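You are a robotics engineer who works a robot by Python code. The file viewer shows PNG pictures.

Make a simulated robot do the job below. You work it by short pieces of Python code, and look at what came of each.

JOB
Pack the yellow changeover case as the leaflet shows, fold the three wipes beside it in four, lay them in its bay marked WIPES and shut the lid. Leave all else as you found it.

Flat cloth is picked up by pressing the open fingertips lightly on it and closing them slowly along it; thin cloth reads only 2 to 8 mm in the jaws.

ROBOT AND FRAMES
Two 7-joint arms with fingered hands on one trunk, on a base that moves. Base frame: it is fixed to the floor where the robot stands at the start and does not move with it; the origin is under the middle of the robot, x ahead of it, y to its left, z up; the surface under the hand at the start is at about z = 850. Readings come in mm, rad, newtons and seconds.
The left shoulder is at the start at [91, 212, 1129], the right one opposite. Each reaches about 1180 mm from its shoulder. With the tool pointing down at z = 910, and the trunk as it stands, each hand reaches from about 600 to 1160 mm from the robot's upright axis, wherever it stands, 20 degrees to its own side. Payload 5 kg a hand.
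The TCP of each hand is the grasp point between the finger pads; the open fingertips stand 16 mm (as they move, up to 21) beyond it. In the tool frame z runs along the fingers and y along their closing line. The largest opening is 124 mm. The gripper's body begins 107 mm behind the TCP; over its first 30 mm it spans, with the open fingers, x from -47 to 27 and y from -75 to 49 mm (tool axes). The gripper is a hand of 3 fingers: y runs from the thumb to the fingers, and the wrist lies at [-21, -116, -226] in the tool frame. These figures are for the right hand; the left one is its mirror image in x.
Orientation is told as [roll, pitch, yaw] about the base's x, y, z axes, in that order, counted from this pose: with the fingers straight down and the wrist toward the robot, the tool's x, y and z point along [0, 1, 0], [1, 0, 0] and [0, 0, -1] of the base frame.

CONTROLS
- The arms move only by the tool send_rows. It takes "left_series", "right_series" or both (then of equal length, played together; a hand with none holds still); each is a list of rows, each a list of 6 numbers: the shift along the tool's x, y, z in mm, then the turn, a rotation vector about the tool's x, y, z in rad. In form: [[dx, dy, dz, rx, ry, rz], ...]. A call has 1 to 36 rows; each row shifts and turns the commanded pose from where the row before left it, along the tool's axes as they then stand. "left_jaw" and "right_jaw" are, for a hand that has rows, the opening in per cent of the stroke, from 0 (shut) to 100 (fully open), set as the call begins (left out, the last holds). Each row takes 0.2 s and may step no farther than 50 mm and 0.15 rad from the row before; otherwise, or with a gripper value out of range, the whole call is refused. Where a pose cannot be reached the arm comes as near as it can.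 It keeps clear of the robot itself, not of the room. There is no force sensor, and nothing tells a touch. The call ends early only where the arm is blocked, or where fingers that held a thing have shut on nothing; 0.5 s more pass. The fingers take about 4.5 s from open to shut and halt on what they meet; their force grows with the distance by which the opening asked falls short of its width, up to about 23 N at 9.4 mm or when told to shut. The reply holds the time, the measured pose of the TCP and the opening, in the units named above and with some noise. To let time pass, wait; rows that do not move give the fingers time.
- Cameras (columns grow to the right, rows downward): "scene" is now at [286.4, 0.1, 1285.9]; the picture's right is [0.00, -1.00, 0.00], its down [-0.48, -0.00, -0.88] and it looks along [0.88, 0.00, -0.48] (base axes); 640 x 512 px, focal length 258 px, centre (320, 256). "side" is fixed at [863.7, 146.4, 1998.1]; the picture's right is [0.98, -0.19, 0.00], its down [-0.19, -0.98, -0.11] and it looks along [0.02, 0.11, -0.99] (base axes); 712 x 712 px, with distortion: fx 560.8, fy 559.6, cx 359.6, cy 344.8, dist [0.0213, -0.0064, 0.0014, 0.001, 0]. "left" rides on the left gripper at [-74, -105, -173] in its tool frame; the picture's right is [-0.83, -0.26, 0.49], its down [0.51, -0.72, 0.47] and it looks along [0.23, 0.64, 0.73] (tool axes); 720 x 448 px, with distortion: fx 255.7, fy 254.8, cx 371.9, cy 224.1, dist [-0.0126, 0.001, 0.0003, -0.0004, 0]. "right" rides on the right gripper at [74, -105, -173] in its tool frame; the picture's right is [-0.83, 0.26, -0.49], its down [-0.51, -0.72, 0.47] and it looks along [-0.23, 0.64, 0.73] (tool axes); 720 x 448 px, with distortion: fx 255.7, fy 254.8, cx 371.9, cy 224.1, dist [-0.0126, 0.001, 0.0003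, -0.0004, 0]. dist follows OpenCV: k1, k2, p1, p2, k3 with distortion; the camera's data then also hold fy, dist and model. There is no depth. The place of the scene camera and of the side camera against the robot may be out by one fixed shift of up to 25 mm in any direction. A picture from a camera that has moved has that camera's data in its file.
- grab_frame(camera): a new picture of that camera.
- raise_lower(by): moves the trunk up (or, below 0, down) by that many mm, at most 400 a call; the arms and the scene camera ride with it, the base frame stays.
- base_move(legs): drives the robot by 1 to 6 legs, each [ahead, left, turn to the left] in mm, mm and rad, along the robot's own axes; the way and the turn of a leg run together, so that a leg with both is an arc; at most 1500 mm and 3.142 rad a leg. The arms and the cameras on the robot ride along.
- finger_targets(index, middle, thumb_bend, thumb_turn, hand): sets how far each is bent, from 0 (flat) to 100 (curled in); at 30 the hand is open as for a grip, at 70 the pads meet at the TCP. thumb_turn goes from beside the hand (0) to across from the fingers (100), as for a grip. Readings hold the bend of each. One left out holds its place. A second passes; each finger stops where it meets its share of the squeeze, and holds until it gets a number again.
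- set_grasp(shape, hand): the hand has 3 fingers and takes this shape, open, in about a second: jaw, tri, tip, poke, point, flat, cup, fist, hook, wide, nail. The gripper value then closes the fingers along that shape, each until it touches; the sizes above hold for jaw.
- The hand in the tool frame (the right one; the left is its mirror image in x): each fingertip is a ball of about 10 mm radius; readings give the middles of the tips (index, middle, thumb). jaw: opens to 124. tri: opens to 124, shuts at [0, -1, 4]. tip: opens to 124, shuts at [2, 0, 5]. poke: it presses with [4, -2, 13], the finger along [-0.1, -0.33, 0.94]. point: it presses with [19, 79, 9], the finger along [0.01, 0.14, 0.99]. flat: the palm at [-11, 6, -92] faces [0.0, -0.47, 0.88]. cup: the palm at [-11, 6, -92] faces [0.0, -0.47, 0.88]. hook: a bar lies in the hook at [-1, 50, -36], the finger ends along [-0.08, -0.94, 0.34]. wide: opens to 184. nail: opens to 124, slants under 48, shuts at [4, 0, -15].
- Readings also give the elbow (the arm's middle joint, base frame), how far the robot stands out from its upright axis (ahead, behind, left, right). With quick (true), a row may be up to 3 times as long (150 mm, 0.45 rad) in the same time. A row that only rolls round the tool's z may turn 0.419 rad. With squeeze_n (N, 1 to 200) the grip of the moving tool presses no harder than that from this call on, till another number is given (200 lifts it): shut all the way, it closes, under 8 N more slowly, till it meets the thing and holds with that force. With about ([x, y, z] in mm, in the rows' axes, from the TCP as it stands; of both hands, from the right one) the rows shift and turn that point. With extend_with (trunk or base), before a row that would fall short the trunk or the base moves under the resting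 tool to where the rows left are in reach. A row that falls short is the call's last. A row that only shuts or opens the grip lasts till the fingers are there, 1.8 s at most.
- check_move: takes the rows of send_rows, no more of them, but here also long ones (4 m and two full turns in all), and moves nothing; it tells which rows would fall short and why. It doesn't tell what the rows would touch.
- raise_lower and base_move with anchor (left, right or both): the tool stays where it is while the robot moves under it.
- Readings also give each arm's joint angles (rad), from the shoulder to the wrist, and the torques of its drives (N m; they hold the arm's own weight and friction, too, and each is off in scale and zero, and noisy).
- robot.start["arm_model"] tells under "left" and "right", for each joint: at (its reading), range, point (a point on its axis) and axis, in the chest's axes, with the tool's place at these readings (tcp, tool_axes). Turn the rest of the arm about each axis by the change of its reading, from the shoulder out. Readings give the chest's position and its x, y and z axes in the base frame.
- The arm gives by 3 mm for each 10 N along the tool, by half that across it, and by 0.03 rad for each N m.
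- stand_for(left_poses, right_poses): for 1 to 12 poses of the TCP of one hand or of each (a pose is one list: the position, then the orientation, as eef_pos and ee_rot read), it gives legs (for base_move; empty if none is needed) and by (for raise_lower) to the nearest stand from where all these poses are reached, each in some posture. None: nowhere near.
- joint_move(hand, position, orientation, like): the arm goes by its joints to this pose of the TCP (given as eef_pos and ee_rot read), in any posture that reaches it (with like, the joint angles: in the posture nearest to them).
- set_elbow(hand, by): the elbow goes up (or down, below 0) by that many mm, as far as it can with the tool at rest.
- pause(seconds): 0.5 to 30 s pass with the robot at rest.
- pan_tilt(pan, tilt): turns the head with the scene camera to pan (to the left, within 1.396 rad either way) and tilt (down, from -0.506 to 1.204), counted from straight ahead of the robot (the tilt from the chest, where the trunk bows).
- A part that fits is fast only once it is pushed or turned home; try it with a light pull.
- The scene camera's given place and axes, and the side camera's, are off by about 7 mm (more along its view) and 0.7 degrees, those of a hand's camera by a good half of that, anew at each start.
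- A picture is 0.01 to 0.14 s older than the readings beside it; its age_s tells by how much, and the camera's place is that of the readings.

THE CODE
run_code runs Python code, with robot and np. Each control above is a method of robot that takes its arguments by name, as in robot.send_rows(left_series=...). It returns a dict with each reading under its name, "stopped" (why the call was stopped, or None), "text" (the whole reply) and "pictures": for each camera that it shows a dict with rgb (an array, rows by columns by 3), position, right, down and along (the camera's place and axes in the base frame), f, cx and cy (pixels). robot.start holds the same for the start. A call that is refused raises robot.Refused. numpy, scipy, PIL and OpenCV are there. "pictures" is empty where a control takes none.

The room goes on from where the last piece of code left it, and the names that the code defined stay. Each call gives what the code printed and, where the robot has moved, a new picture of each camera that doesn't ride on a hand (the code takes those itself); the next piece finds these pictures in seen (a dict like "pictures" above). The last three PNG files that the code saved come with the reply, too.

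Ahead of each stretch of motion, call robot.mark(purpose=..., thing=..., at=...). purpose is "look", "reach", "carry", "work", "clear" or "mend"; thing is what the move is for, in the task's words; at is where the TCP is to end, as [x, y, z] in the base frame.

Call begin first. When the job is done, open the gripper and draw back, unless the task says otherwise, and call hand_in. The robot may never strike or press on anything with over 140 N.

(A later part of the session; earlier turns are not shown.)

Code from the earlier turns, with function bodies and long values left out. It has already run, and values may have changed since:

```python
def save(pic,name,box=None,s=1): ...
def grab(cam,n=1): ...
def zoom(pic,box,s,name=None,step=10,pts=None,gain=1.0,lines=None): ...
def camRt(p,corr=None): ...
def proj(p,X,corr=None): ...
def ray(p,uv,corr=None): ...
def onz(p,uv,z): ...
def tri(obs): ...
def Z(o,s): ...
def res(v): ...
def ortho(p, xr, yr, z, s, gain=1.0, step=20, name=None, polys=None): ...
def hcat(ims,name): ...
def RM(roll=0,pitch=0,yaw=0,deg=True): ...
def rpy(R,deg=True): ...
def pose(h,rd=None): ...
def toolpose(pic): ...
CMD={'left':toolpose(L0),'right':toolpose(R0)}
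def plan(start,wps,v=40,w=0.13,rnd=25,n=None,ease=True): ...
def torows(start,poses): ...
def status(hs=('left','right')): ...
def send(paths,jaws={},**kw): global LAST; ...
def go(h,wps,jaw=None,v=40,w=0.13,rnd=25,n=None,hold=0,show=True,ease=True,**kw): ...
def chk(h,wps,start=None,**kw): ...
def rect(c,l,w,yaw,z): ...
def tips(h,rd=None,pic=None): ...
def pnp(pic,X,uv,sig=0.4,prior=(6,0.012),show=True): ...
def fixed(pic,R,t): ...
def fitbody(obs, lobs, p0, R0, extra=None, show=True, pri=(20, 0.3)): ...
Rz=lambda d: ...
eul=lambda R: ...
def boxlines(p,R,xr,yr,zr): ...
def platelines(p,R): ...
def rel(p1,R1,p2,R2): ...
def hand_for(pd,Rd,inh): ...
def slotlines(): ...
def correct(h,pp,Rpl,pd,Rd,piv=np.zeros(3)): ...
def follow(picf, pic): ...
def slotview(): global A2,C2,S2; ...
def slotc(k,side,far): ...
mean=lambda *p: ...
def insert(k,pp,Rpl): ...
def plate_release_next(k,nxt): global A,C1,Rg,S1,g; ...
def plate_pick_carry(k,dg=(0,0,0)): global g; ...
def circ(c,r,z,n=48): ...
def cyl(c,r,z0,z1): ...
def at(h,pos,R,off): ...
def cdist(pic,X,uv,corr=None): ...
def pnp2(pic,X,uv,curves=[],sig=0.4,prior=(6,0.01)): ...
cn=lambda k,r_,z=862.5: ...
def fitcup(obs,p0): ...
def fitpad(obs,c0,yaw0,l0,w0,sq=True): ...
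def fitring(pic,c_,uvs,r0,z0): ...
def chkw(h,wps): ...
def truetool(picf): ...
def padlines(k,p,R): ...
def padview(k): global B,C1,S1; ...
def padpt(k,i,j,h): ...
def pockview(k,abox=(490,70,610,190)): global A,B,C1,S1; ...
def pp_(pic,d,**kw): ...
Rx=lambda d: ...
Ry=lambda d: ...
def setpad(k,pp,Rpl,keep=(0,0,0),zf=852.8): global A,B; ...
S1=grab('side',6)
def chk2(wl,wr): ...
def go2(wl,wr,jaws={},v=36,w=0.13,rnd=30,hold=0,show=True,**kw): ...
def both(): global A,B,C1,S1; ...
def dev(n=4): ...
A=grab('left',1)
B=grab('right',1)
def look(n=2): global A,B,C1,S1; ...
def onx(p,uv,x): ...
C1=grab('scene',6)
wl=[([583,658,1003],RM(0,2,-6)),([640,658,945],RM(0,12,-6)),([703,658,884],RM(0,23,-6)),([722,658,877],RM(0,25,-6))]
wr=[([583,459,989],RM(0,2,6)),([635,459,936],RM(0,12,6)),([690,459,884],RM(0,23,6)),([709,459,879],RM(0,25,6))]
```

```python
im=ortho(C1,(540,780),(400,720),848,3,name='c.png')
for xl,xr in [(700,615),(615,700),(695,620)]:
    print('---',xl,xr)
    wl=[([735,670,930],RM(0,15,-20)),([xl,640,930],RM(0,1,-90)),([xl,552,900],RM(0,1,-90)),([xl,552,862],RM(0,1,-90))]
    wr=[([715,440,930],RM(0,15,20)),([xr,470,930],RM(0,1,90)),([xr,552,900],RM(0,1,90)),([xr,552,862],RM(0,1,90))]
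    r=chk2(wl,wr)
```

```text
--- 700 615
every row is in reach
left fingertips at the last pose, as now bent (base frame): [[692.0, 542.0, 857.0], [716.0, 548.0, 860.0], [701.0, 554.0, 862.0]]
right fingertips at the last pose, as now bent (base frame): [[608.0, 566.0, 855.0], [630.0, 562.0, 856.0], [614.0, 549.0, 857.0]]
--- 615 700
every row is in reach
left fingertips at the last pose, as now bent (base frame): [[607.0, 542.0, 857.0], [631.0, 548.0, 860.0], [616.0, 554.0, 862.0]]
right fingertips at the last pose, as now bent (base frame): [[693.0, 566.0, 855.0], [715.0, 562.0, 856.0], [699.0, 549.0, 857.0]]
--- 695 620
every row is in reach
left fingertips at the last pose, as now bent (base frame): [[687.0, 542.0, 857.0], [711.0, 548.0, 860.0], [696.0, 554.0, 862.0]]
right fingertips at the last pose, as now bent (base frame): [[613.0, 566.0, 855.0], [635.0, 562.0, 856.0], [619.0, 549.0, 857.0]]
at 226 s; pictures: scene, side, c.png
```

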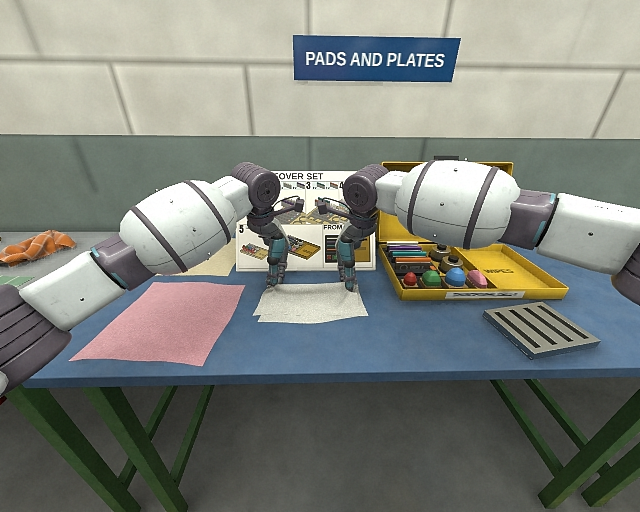

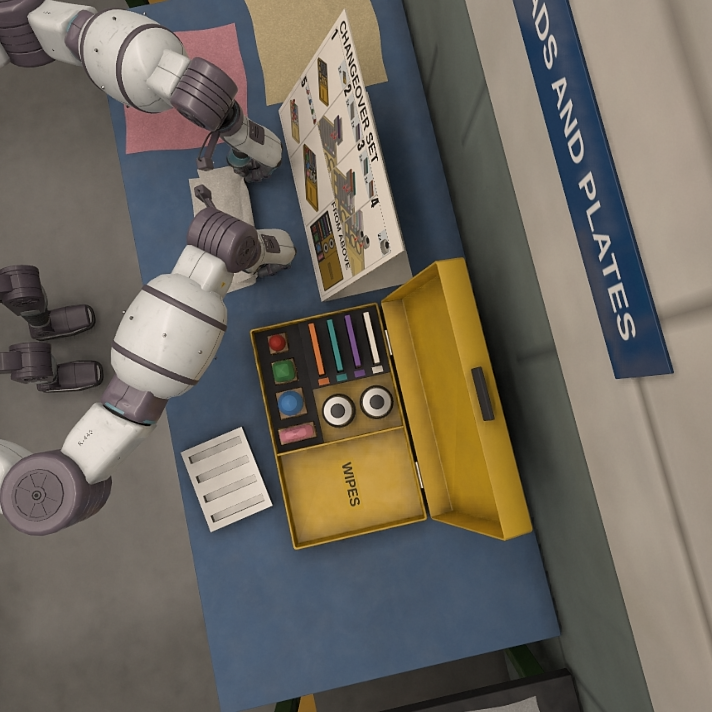

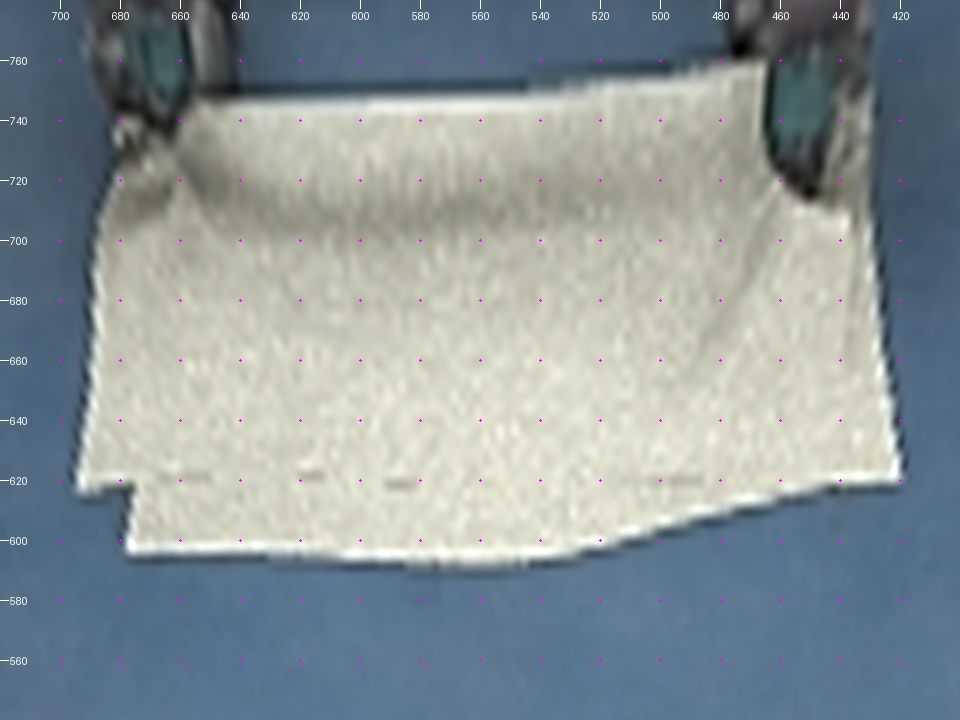

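```python
robot.mark(purpose='clear',thing='white wipe',at=[725,558,915])
def cat(h,segs):
    """segs: list of (wps,n)"""
    st=CMD[h];out=[]
    for wps,n in segs:
        if wps is None: ps=[st]*n
        else: ps=plan(st,wps,n=n,rnd=20)
        out+=ps; st=ps[-1]
    return out
L=cat('left',[(None,5),([([733,660,886],RM(0,24,-7)),([733,664,915],RM(0,18,-14))],5)])
Rr=cat('right',[(None,5),([([720,457,888],RM(0,24,7)),([718,452,917],RM(0,18,14))],5)])
send({'left':L,'right':Rr},{'left':26,'right':26})
robot.mark(purpose='reach',thing='white wipe, second fold',at=[670,552,930])
go2([([712,640,935],RM(0,1,-90))],[([636,470,935],RM(0,1,90))],{'left':75,'right':75},w=0.125)
look(2)
ortho(C1,(540,780),(400,720),848,3,name='c.png')
zoom(A,(100,40,720,448),1.7,'a.png',step=0)
zoom(B,(30,40,650,448),1.7,'b.png',step=0)
```

```text
left pos [711.6 640.1 934.9] rpy [  0.    1.  -90.2] cmd [712. 640. 935.] [  0.   1. -90.] open 93.7 tips [[-9.0, 55.5, 4.9], [15.7, 55.7, 5.1], [1.3, -58.3, 3.5]] elbow [382.1, 965.0, 998.0]
right pos [636.1 470.4 933.6] rpy [-0.1  1.1 90.1] cmd [636. 470. 935.] [ 0.  1. 90.] open 90.2 tips [[8.9, 56.2, 5.2], [-16.4, 56.5, 4.5], [0.2, -57.4, 2.6]] elbow [356.9, 42.0, 1085.1]
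t 232.7 stopped None chest [-43.7, 539.3, 1138.7]
at 233 s; pictures: scene, side, c.png, a.png, b.png
```

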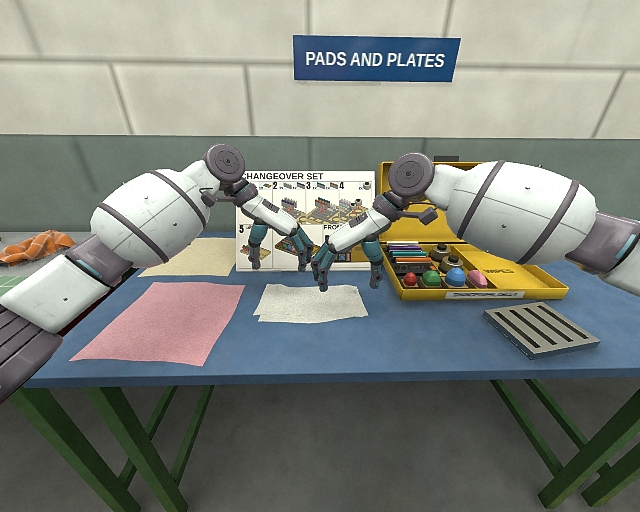

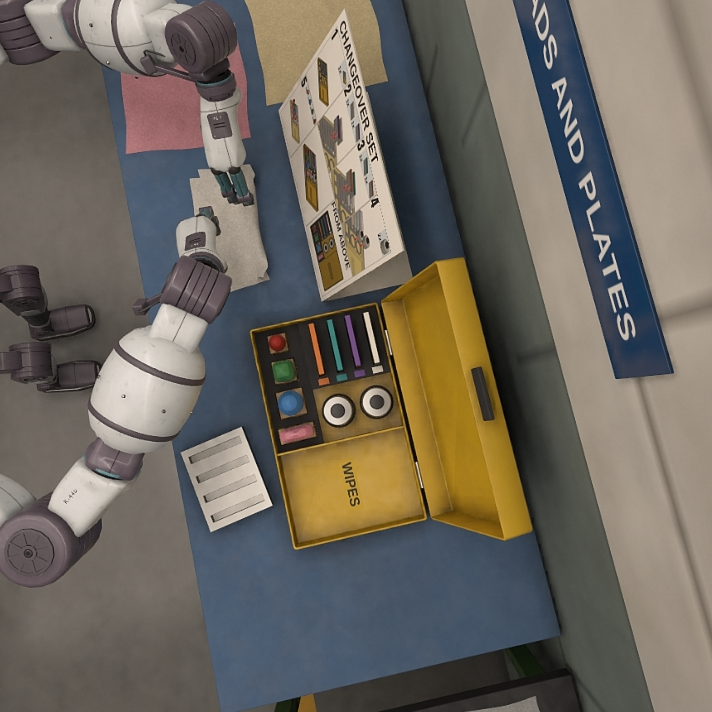

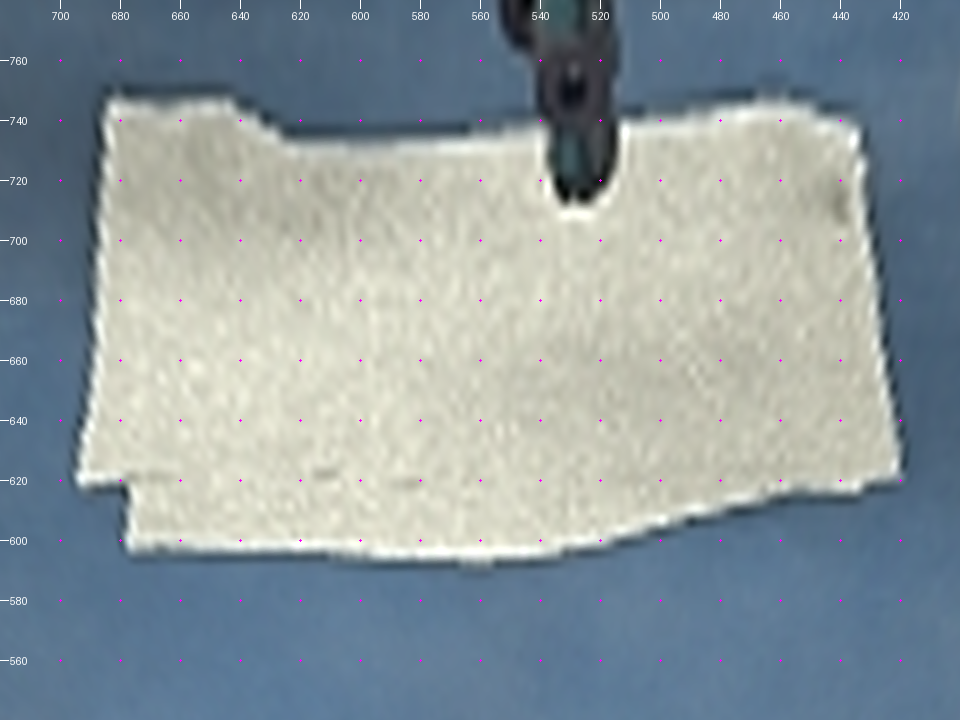

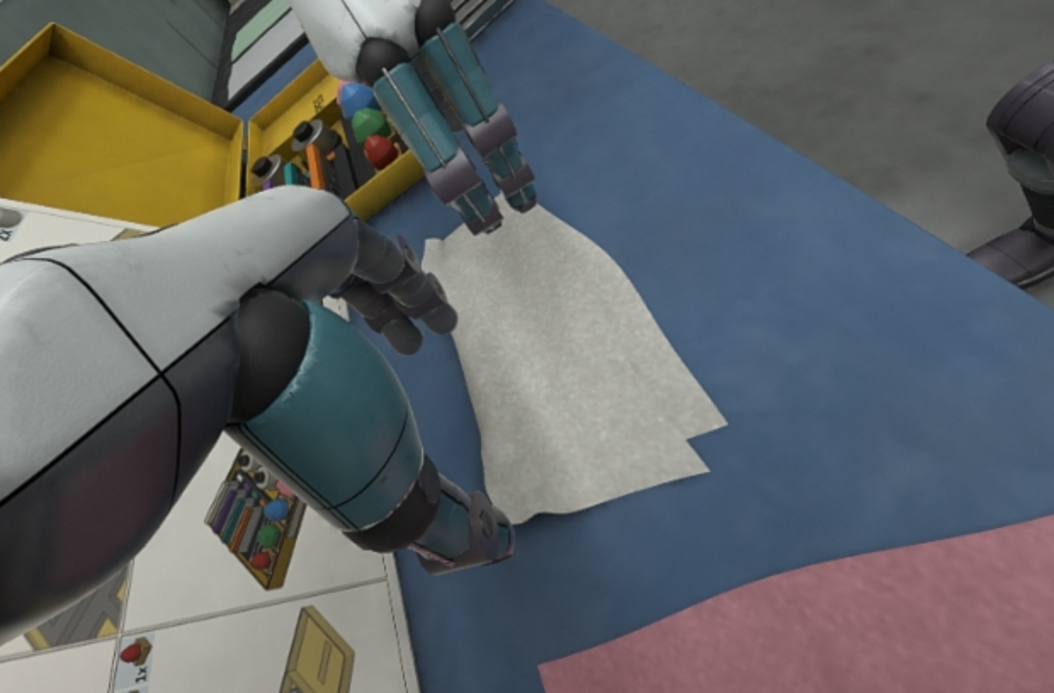

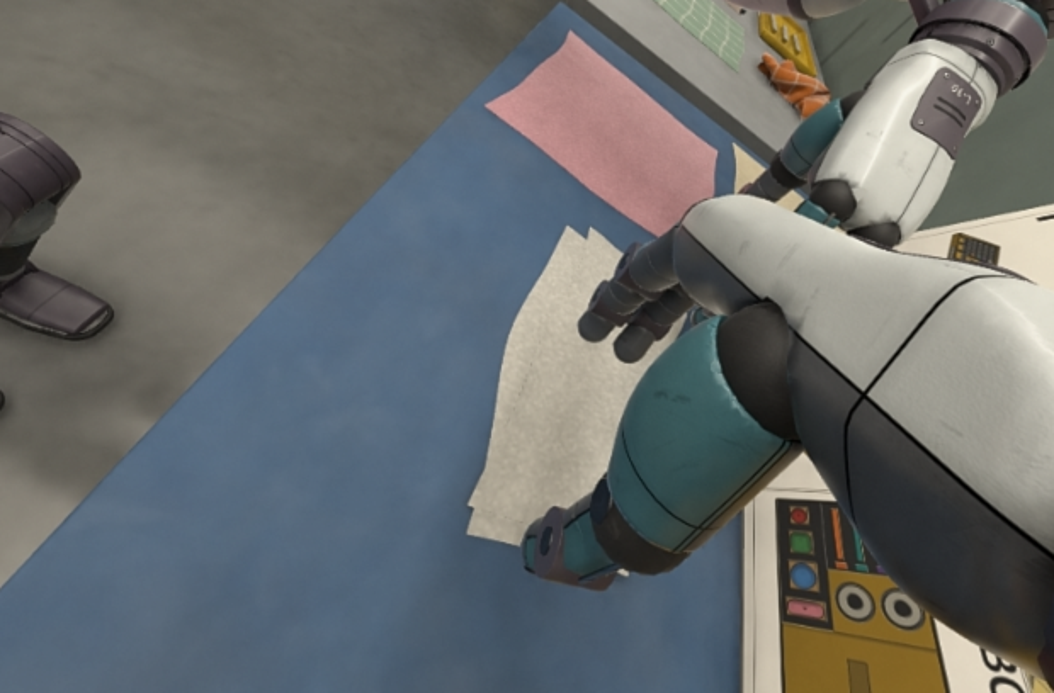

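```python
look(4)
i1=ortho(A,(570,770),(400,720),851,2.6);i2=ortho(B,(570,770),(400,720),851,2.6);i3=ortho(S1,(570,770),(400,720),848,2.6)
i1.save('a.png');i2.save('b.png');i3.save('c.png')
```

```text
at 233 s; pictures: a.png, b.png, c.png
```

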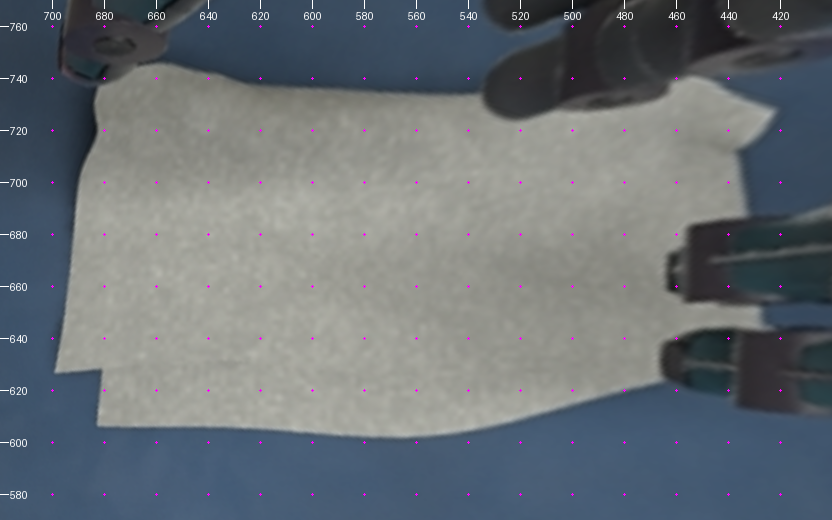

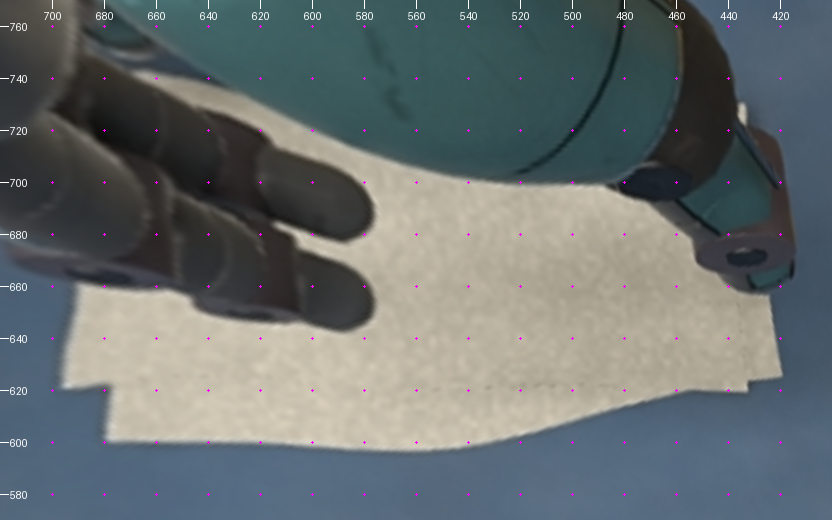

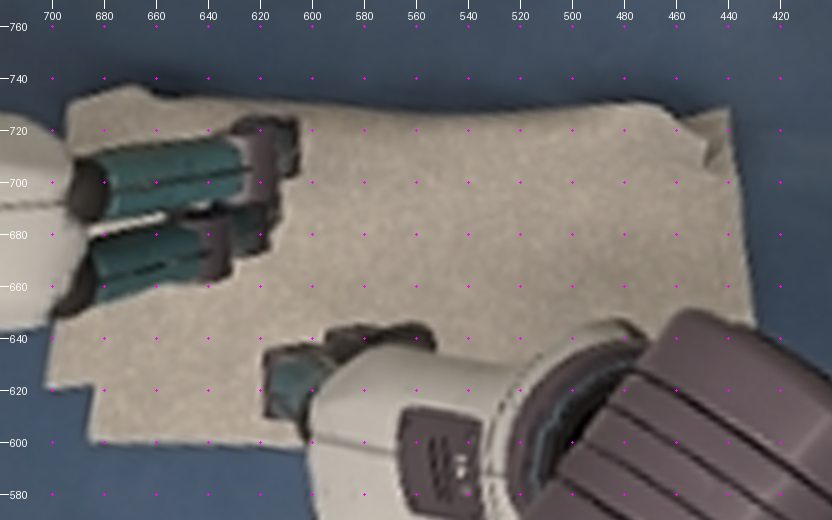

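```python
robot.mark(purpose='reach',thing='white wipe, second fold',at=[668,558,863])
RLs=RM(0,1,-90);RRs=RM(-1.2,1,90)
go2([([709,575,905],RLs),([708,560,885],RLs),([708,560,862.5],RLs)],[([628,542,905],RRs),([628,557,885],RRs),([628,557,864],RRs)],v=24,rnd=15,hold=1)
print(dev(4))
look(1)
zoom(A,(200,100,620,448),2.2,'a.png',step=0)
zoom(B,(130,100,550,448),2.2,'b.png',step=0)
zoom(C1,(220,200,400,340),5,'c.png',step=20)
```

```text
left pos [707.9 558.8 864.9] rpy [  0.1   0.7 -90. ] cmd [708.  560.  862.5] [  0.   1. -90.] open 93.5 tips [[-9.0, 55.5, 4.9], [15.7, 55.7, 5.1], [1.3, -58.3, 3.5]] elbow [388.2, 925.0, 963.9]
right pos [628.4 558.1 865.8] rpy [-1.5  0.4 89.9] cmd [628. 557. 864.] [-1.2  1.  90. ] open 90.0 tips [[8.9, 56.2, 5.2], [-16.0, 55.4, 4.3], [0.2, -57.4, 2.6]] elbow [382.0, 89.0, 1052.1]
t 234.7 stopped None chest [-44.6, 539.3, 1138.9]
{'left': array([0.3, 0.1, 1.7]), 'right': array([1.5, 1.7, 2.3])}
at 235 s; pictures: scene, side, a.png, b.png, c.png
```

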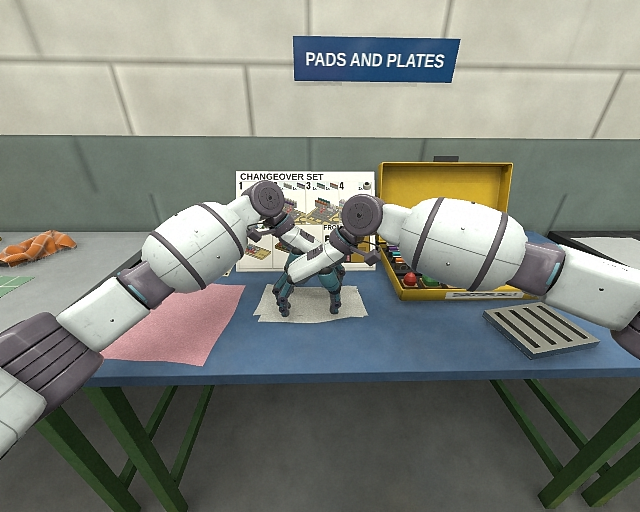

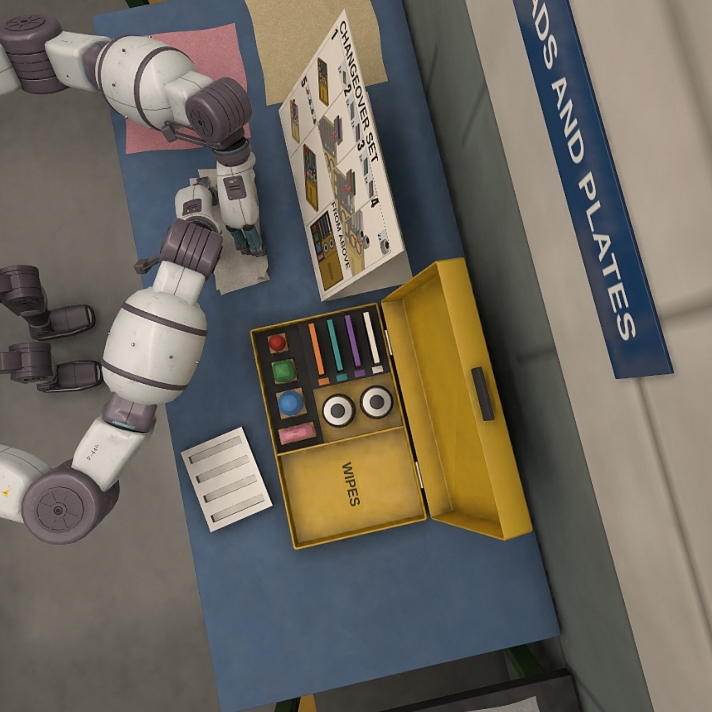

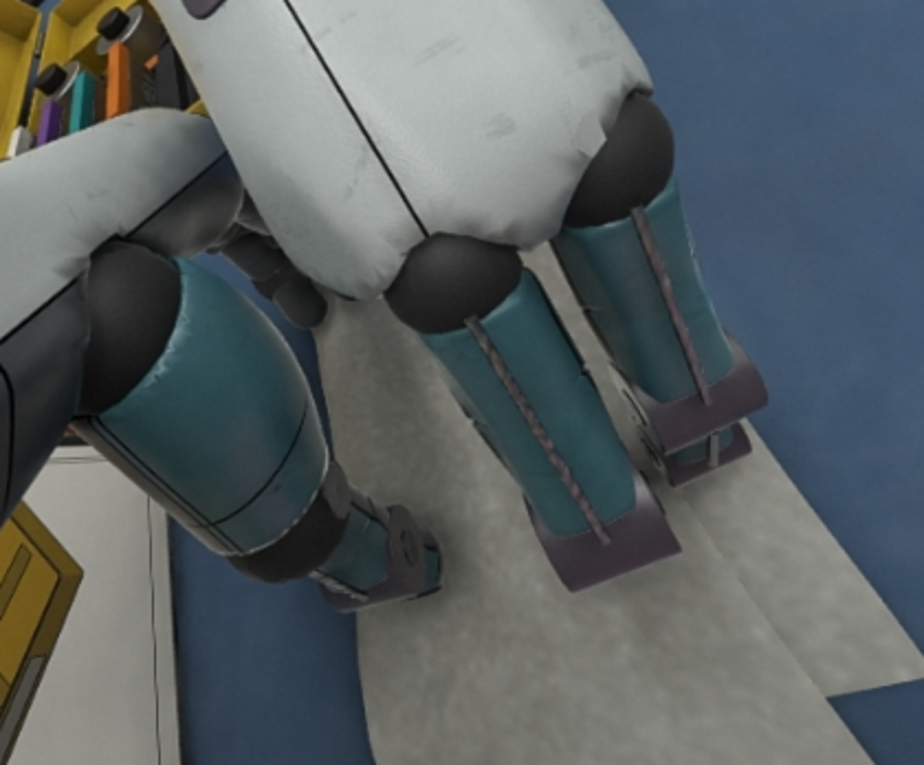

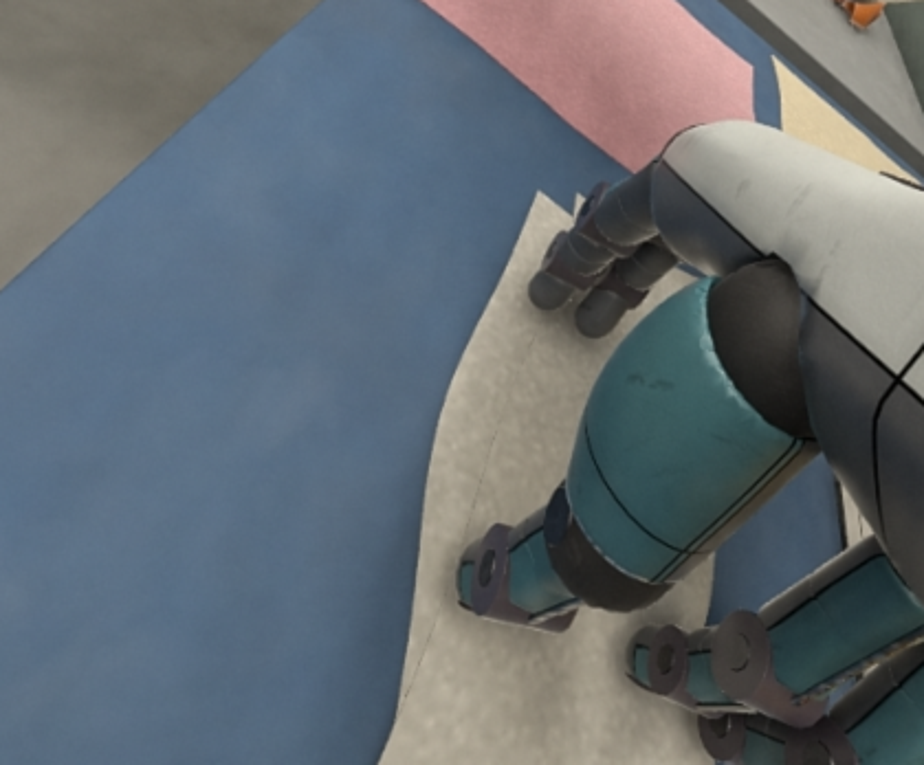

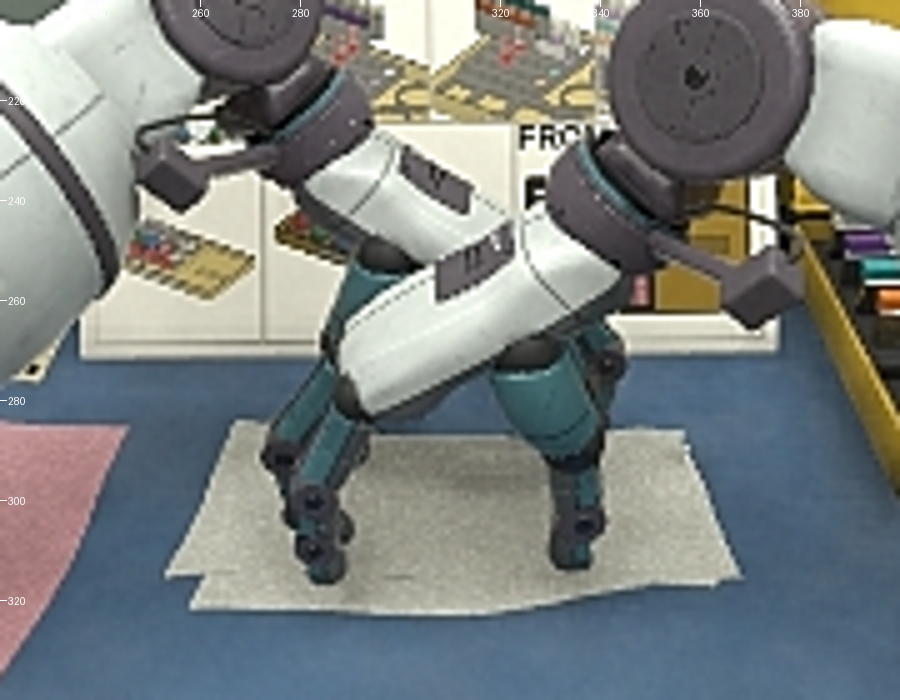

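```python
robot.mark(purpose='work',thing='white wipe, second fold',at=[668,558,862])
RLs=RM(0,0.2,-90);RRs=RM(-1.0,0.0,90)
send({'left':[(np.array([708,560,860.8]),RLs)]*2,'right':[(np.array([628,557,862.5]),RRs)]*2})
status();print(dev(3))
send({'left':[CMD['left']]*7,'right':[CMD['right']]*7},{'left':42,'right':42})
status()
look(1)
ortho(C1,(540,780),(400,720),848,3,name='c.png')
zoom(A,(200,100,620,448),2.2,'a.png',step=0)
zoom(B,(130,100,550,448),2.2,'b.png',step=0)
```

```text
left pos [707.7 559.5 863.8] rpy [  0.5  -0.4 -89.9] cmd [708.  560.  860.8] [  0.    0.2 -90. ] open 94.4 tips [[-9.0, 55.5, 4.9], [15.7, 55.7, 5.1], [1.3, -58.3, 3.5]] elbow [385.9, 927.9, 961.0]
right pos [628.5 557.2 865.6] rpy [-1.3 -0.5 89.6] cmd [628.  557.  862.5] [-1.  0. 90.] open 91.7 tips [[8.9, 56.2, 5.2], [-15.5, 56.0, 5.2], [-1.6, -57.4, 3.1]] elbow [380.0, 85.9, 1049.1]
t 235.7 stopped None chest [-44.9, 539.2, 1138.9]
{'left': array([0.3, 0.8, 2.5]), 'right': array([1.6, 0.5, 3.5])}
left pos [707.6 559.  864. ] rpy [  0.2  -0.1 -90. ] cmd [708.  560.  860.8] [  0.    0.2 -90. ] open 36.1 tips [[-7.7, 26.3, 3.9], [16.2, 25.5, 4.7], [0.1, -27.8, 3.2]] elbow [387.0, 926.0, 961.9]
right pos [628.3 558.3 866.3] rpy [-1.1 -0.4 89.7] cmd [628.  557.  862.5] [-1.  0. 90.] open 26.4 tips [[8.1, 21.8, 5.5], [-15.3, 18.3, 4.8], [0.0, -23.7, 3.8]] elbow [380.9, 87.9, 1050.0]
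t 238.5 stopped None chest [-45.0, 539.3, 1138.9]
at 239 s; pictures: scene, side, c.png, a.png, b.png
```

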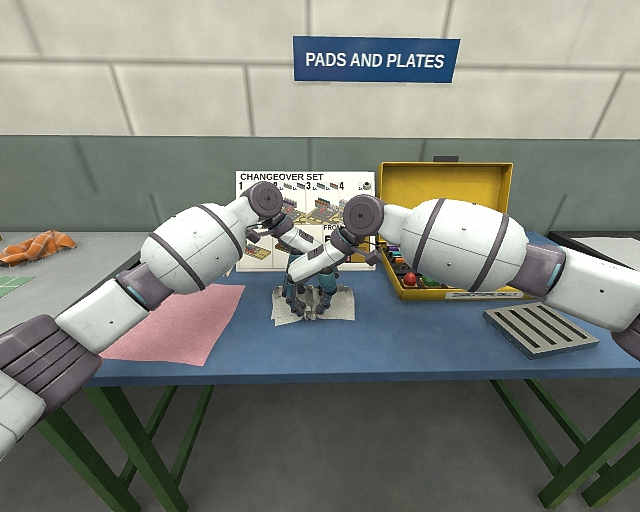

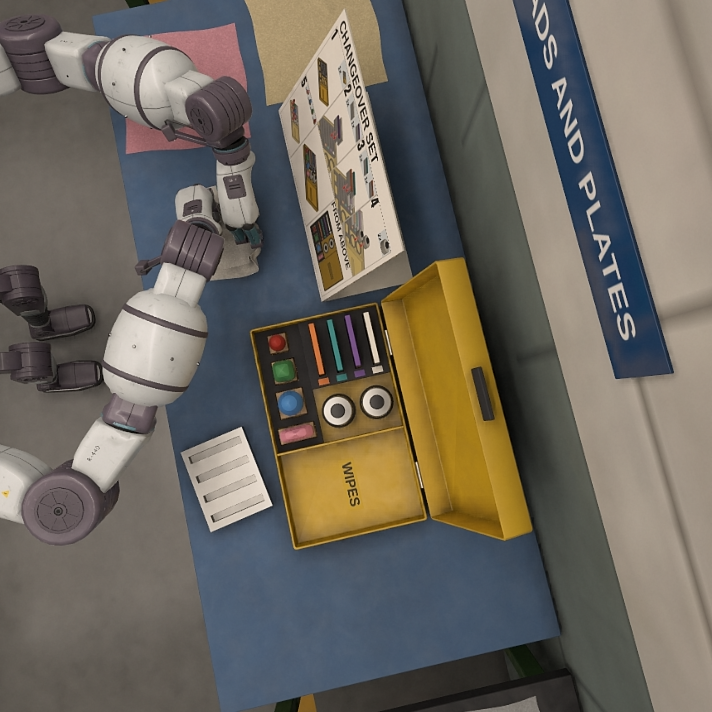

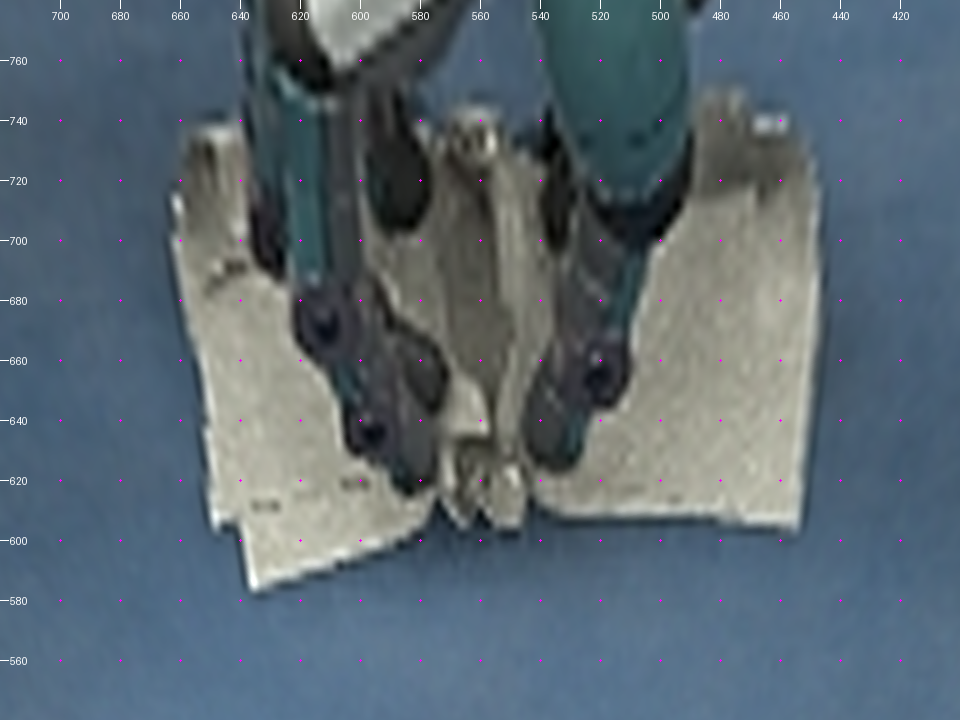

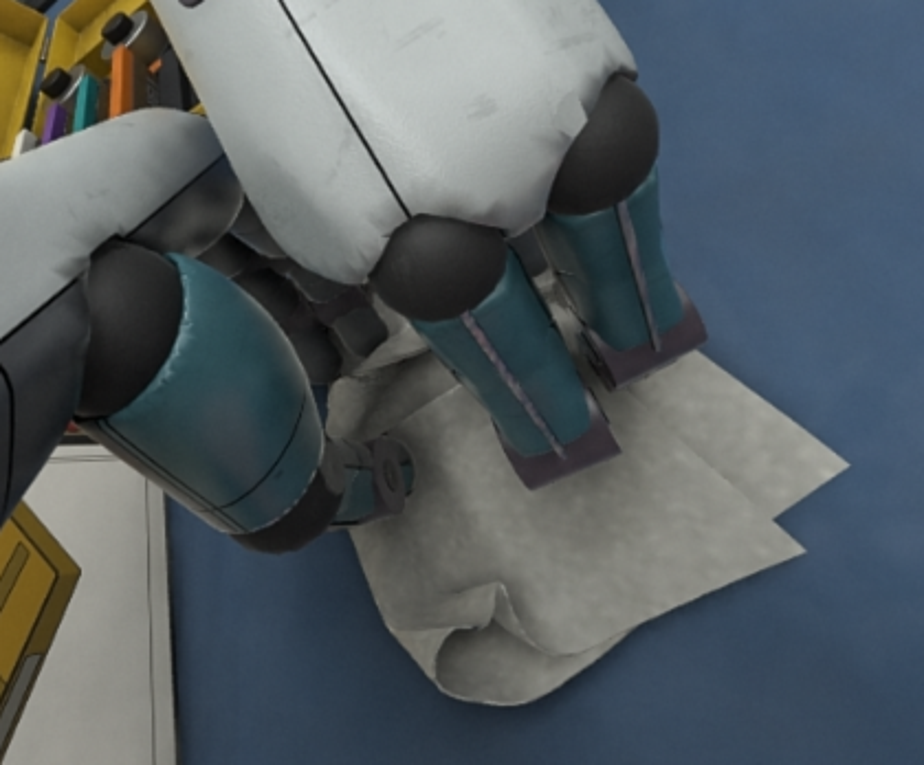

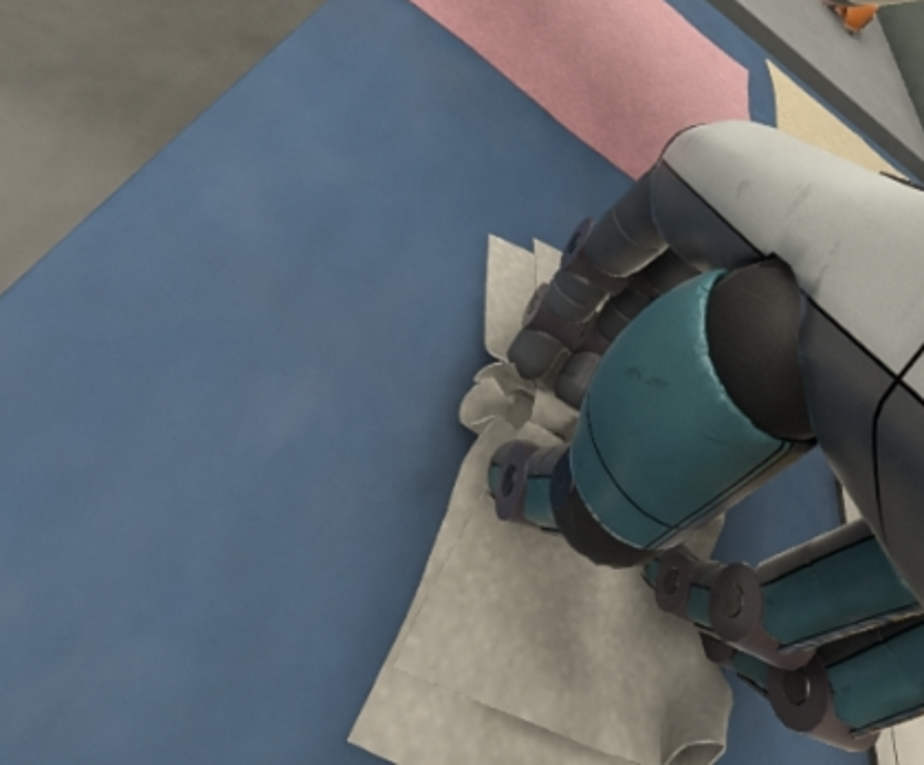

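```python
send({'left':[CMD['left']]*7,'right':[CMD['right']]*7},{'left':0,'right':0})
status()
look(1)
ortho(C1,(540,780),(400,720),848,3,name='c.png')
zoom(B,(280,200,440,340),6,'b.png',step=0)
zoom(A,(300,200,460,340),6,'a.png',step=0)
```

```text
left pos [706.8 559.3 864. ] rpy [  0.1   0.  -90. ] cmd [708.  560.  860.8] [  0.    0.2 -90. ] open 9.7 tips [[-7.7, 11.1, 4.1], [14.8, 10.4, 3.1], [-2.1, -8.3, 0.6]] elbow [387.0, 926.0, 961.9]
right pos [627.8 558.4 866.5] rpy [-1.2 -0.3 89.9] cmd [628.  557.  862.5] [-1.  0. 90.] open 3.5 tips [[8.8, 3.5, 3.0], [-15.5, 7.0, 4.9], [1.0, -5.4, -0.1]] elbow [382.0, 87.9, 1050.0]
t 240.7 stopped None chest [-45.2, 539.5, 1138.9]
at 242 s; pictures: scene, side, c.png, b.png, a.png
```

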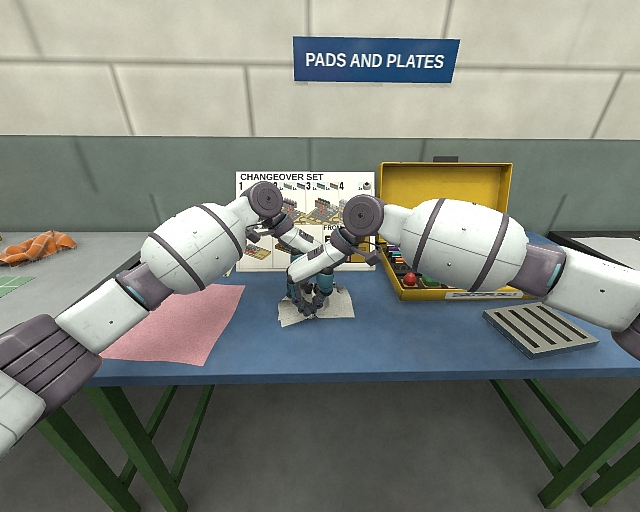

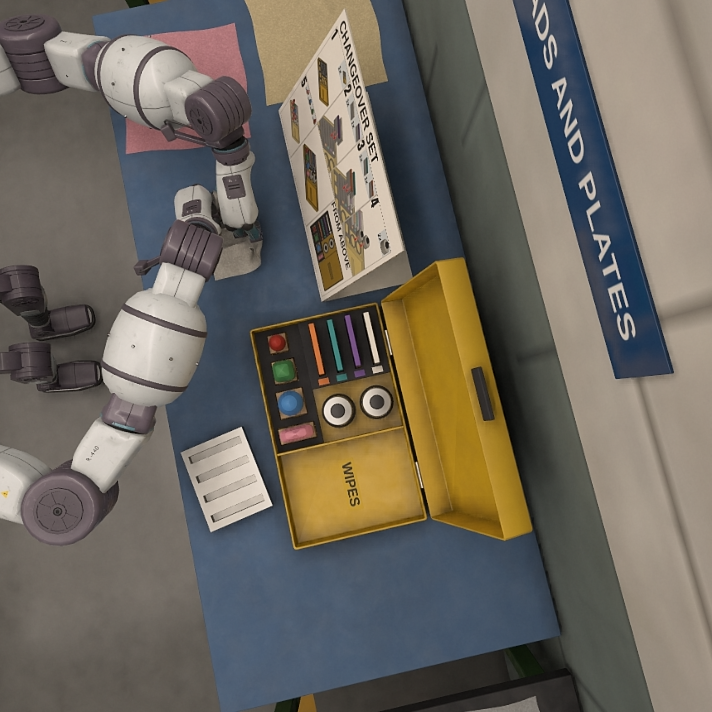

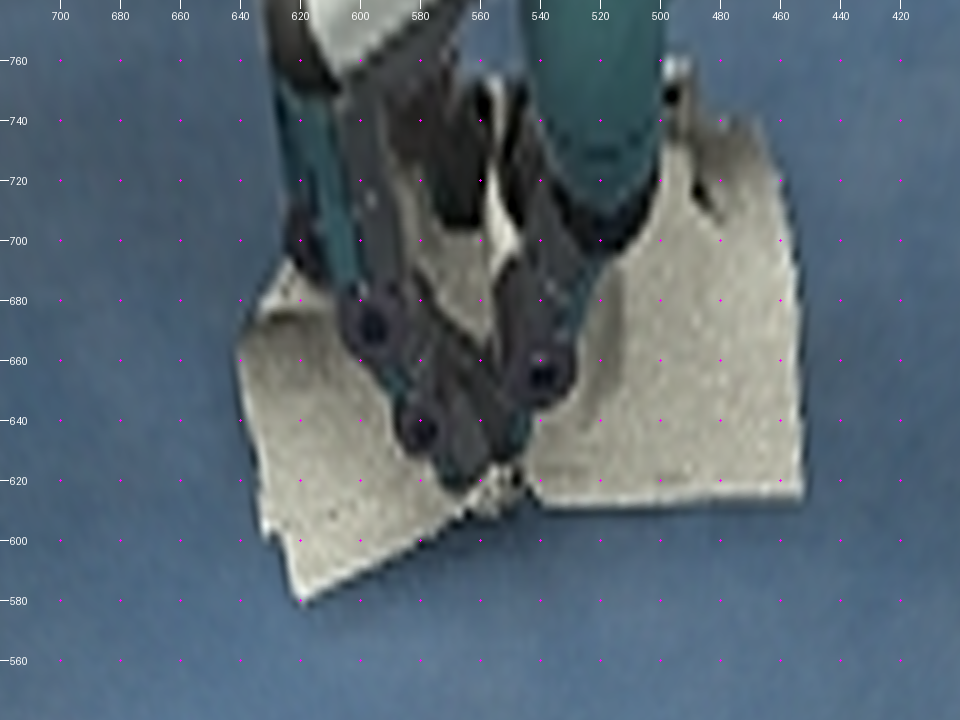

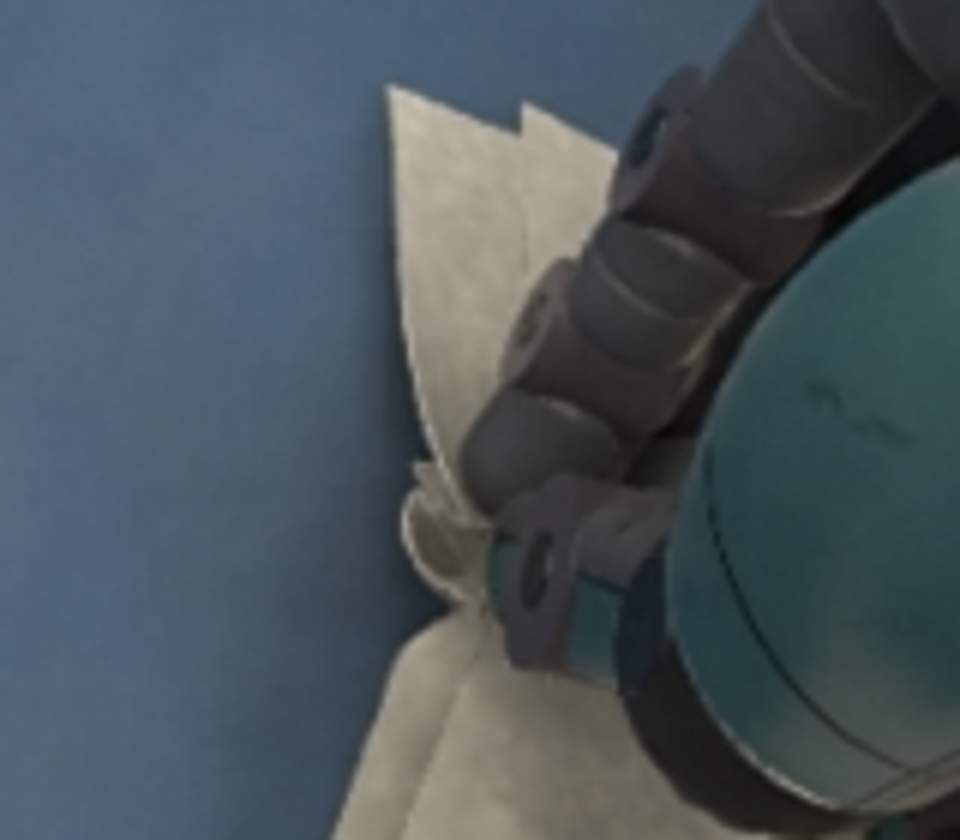

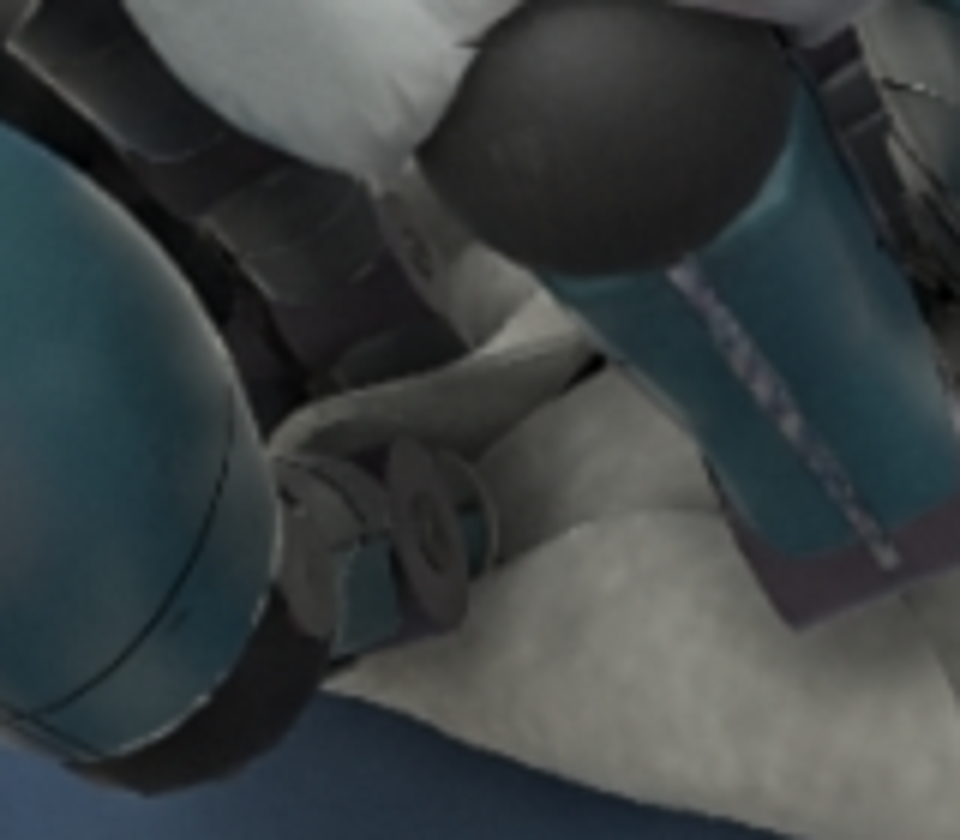

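```python
robot.mark(purpose='work',thing='white wipe, second fold',at=[668,558,1010])
go2([([708,560,910],RLs)],[([628,557,912],RRs)],v=10)
look(1)
zoom(C1,(240,220,380,340),6,'c.png',step=20)
zoom(B,(250,150,480,400),4,'b.png',step=0)
zoom(A,(280,150,510,400),4,'a.png',step=0)
```

```text
left pos [707.6 559.6 909.6] rpy [ -0.1   0.2 -90. ] cmd [708. 560. 910.] [  0.    0.2 -90. ] open 1.5 tips [[-8.0, 12.3, 5.0], [15.4, 5.5, 3.1], [-1.2, -7.2, 2.0]] elbow [396.0, 923.9, 983.2]
right pos [628.8 557.  911.6] rpy [-1.  -0.1 89.8] cmd [628. 557. 912.] [-1.  0. 90.] open 0.0 tips [[6.9, 4.7, 4.5], [-16.4, 4.7, 4.8], [-1.1, -6.8, 0.7]] elbow [385.9, 88.0, 1073.2]
t 243.8 stopped None chest [-43.9, 539.2, 1138.8]
at 244 s; pictures: scene, side, c.png, b.png, a.png
```

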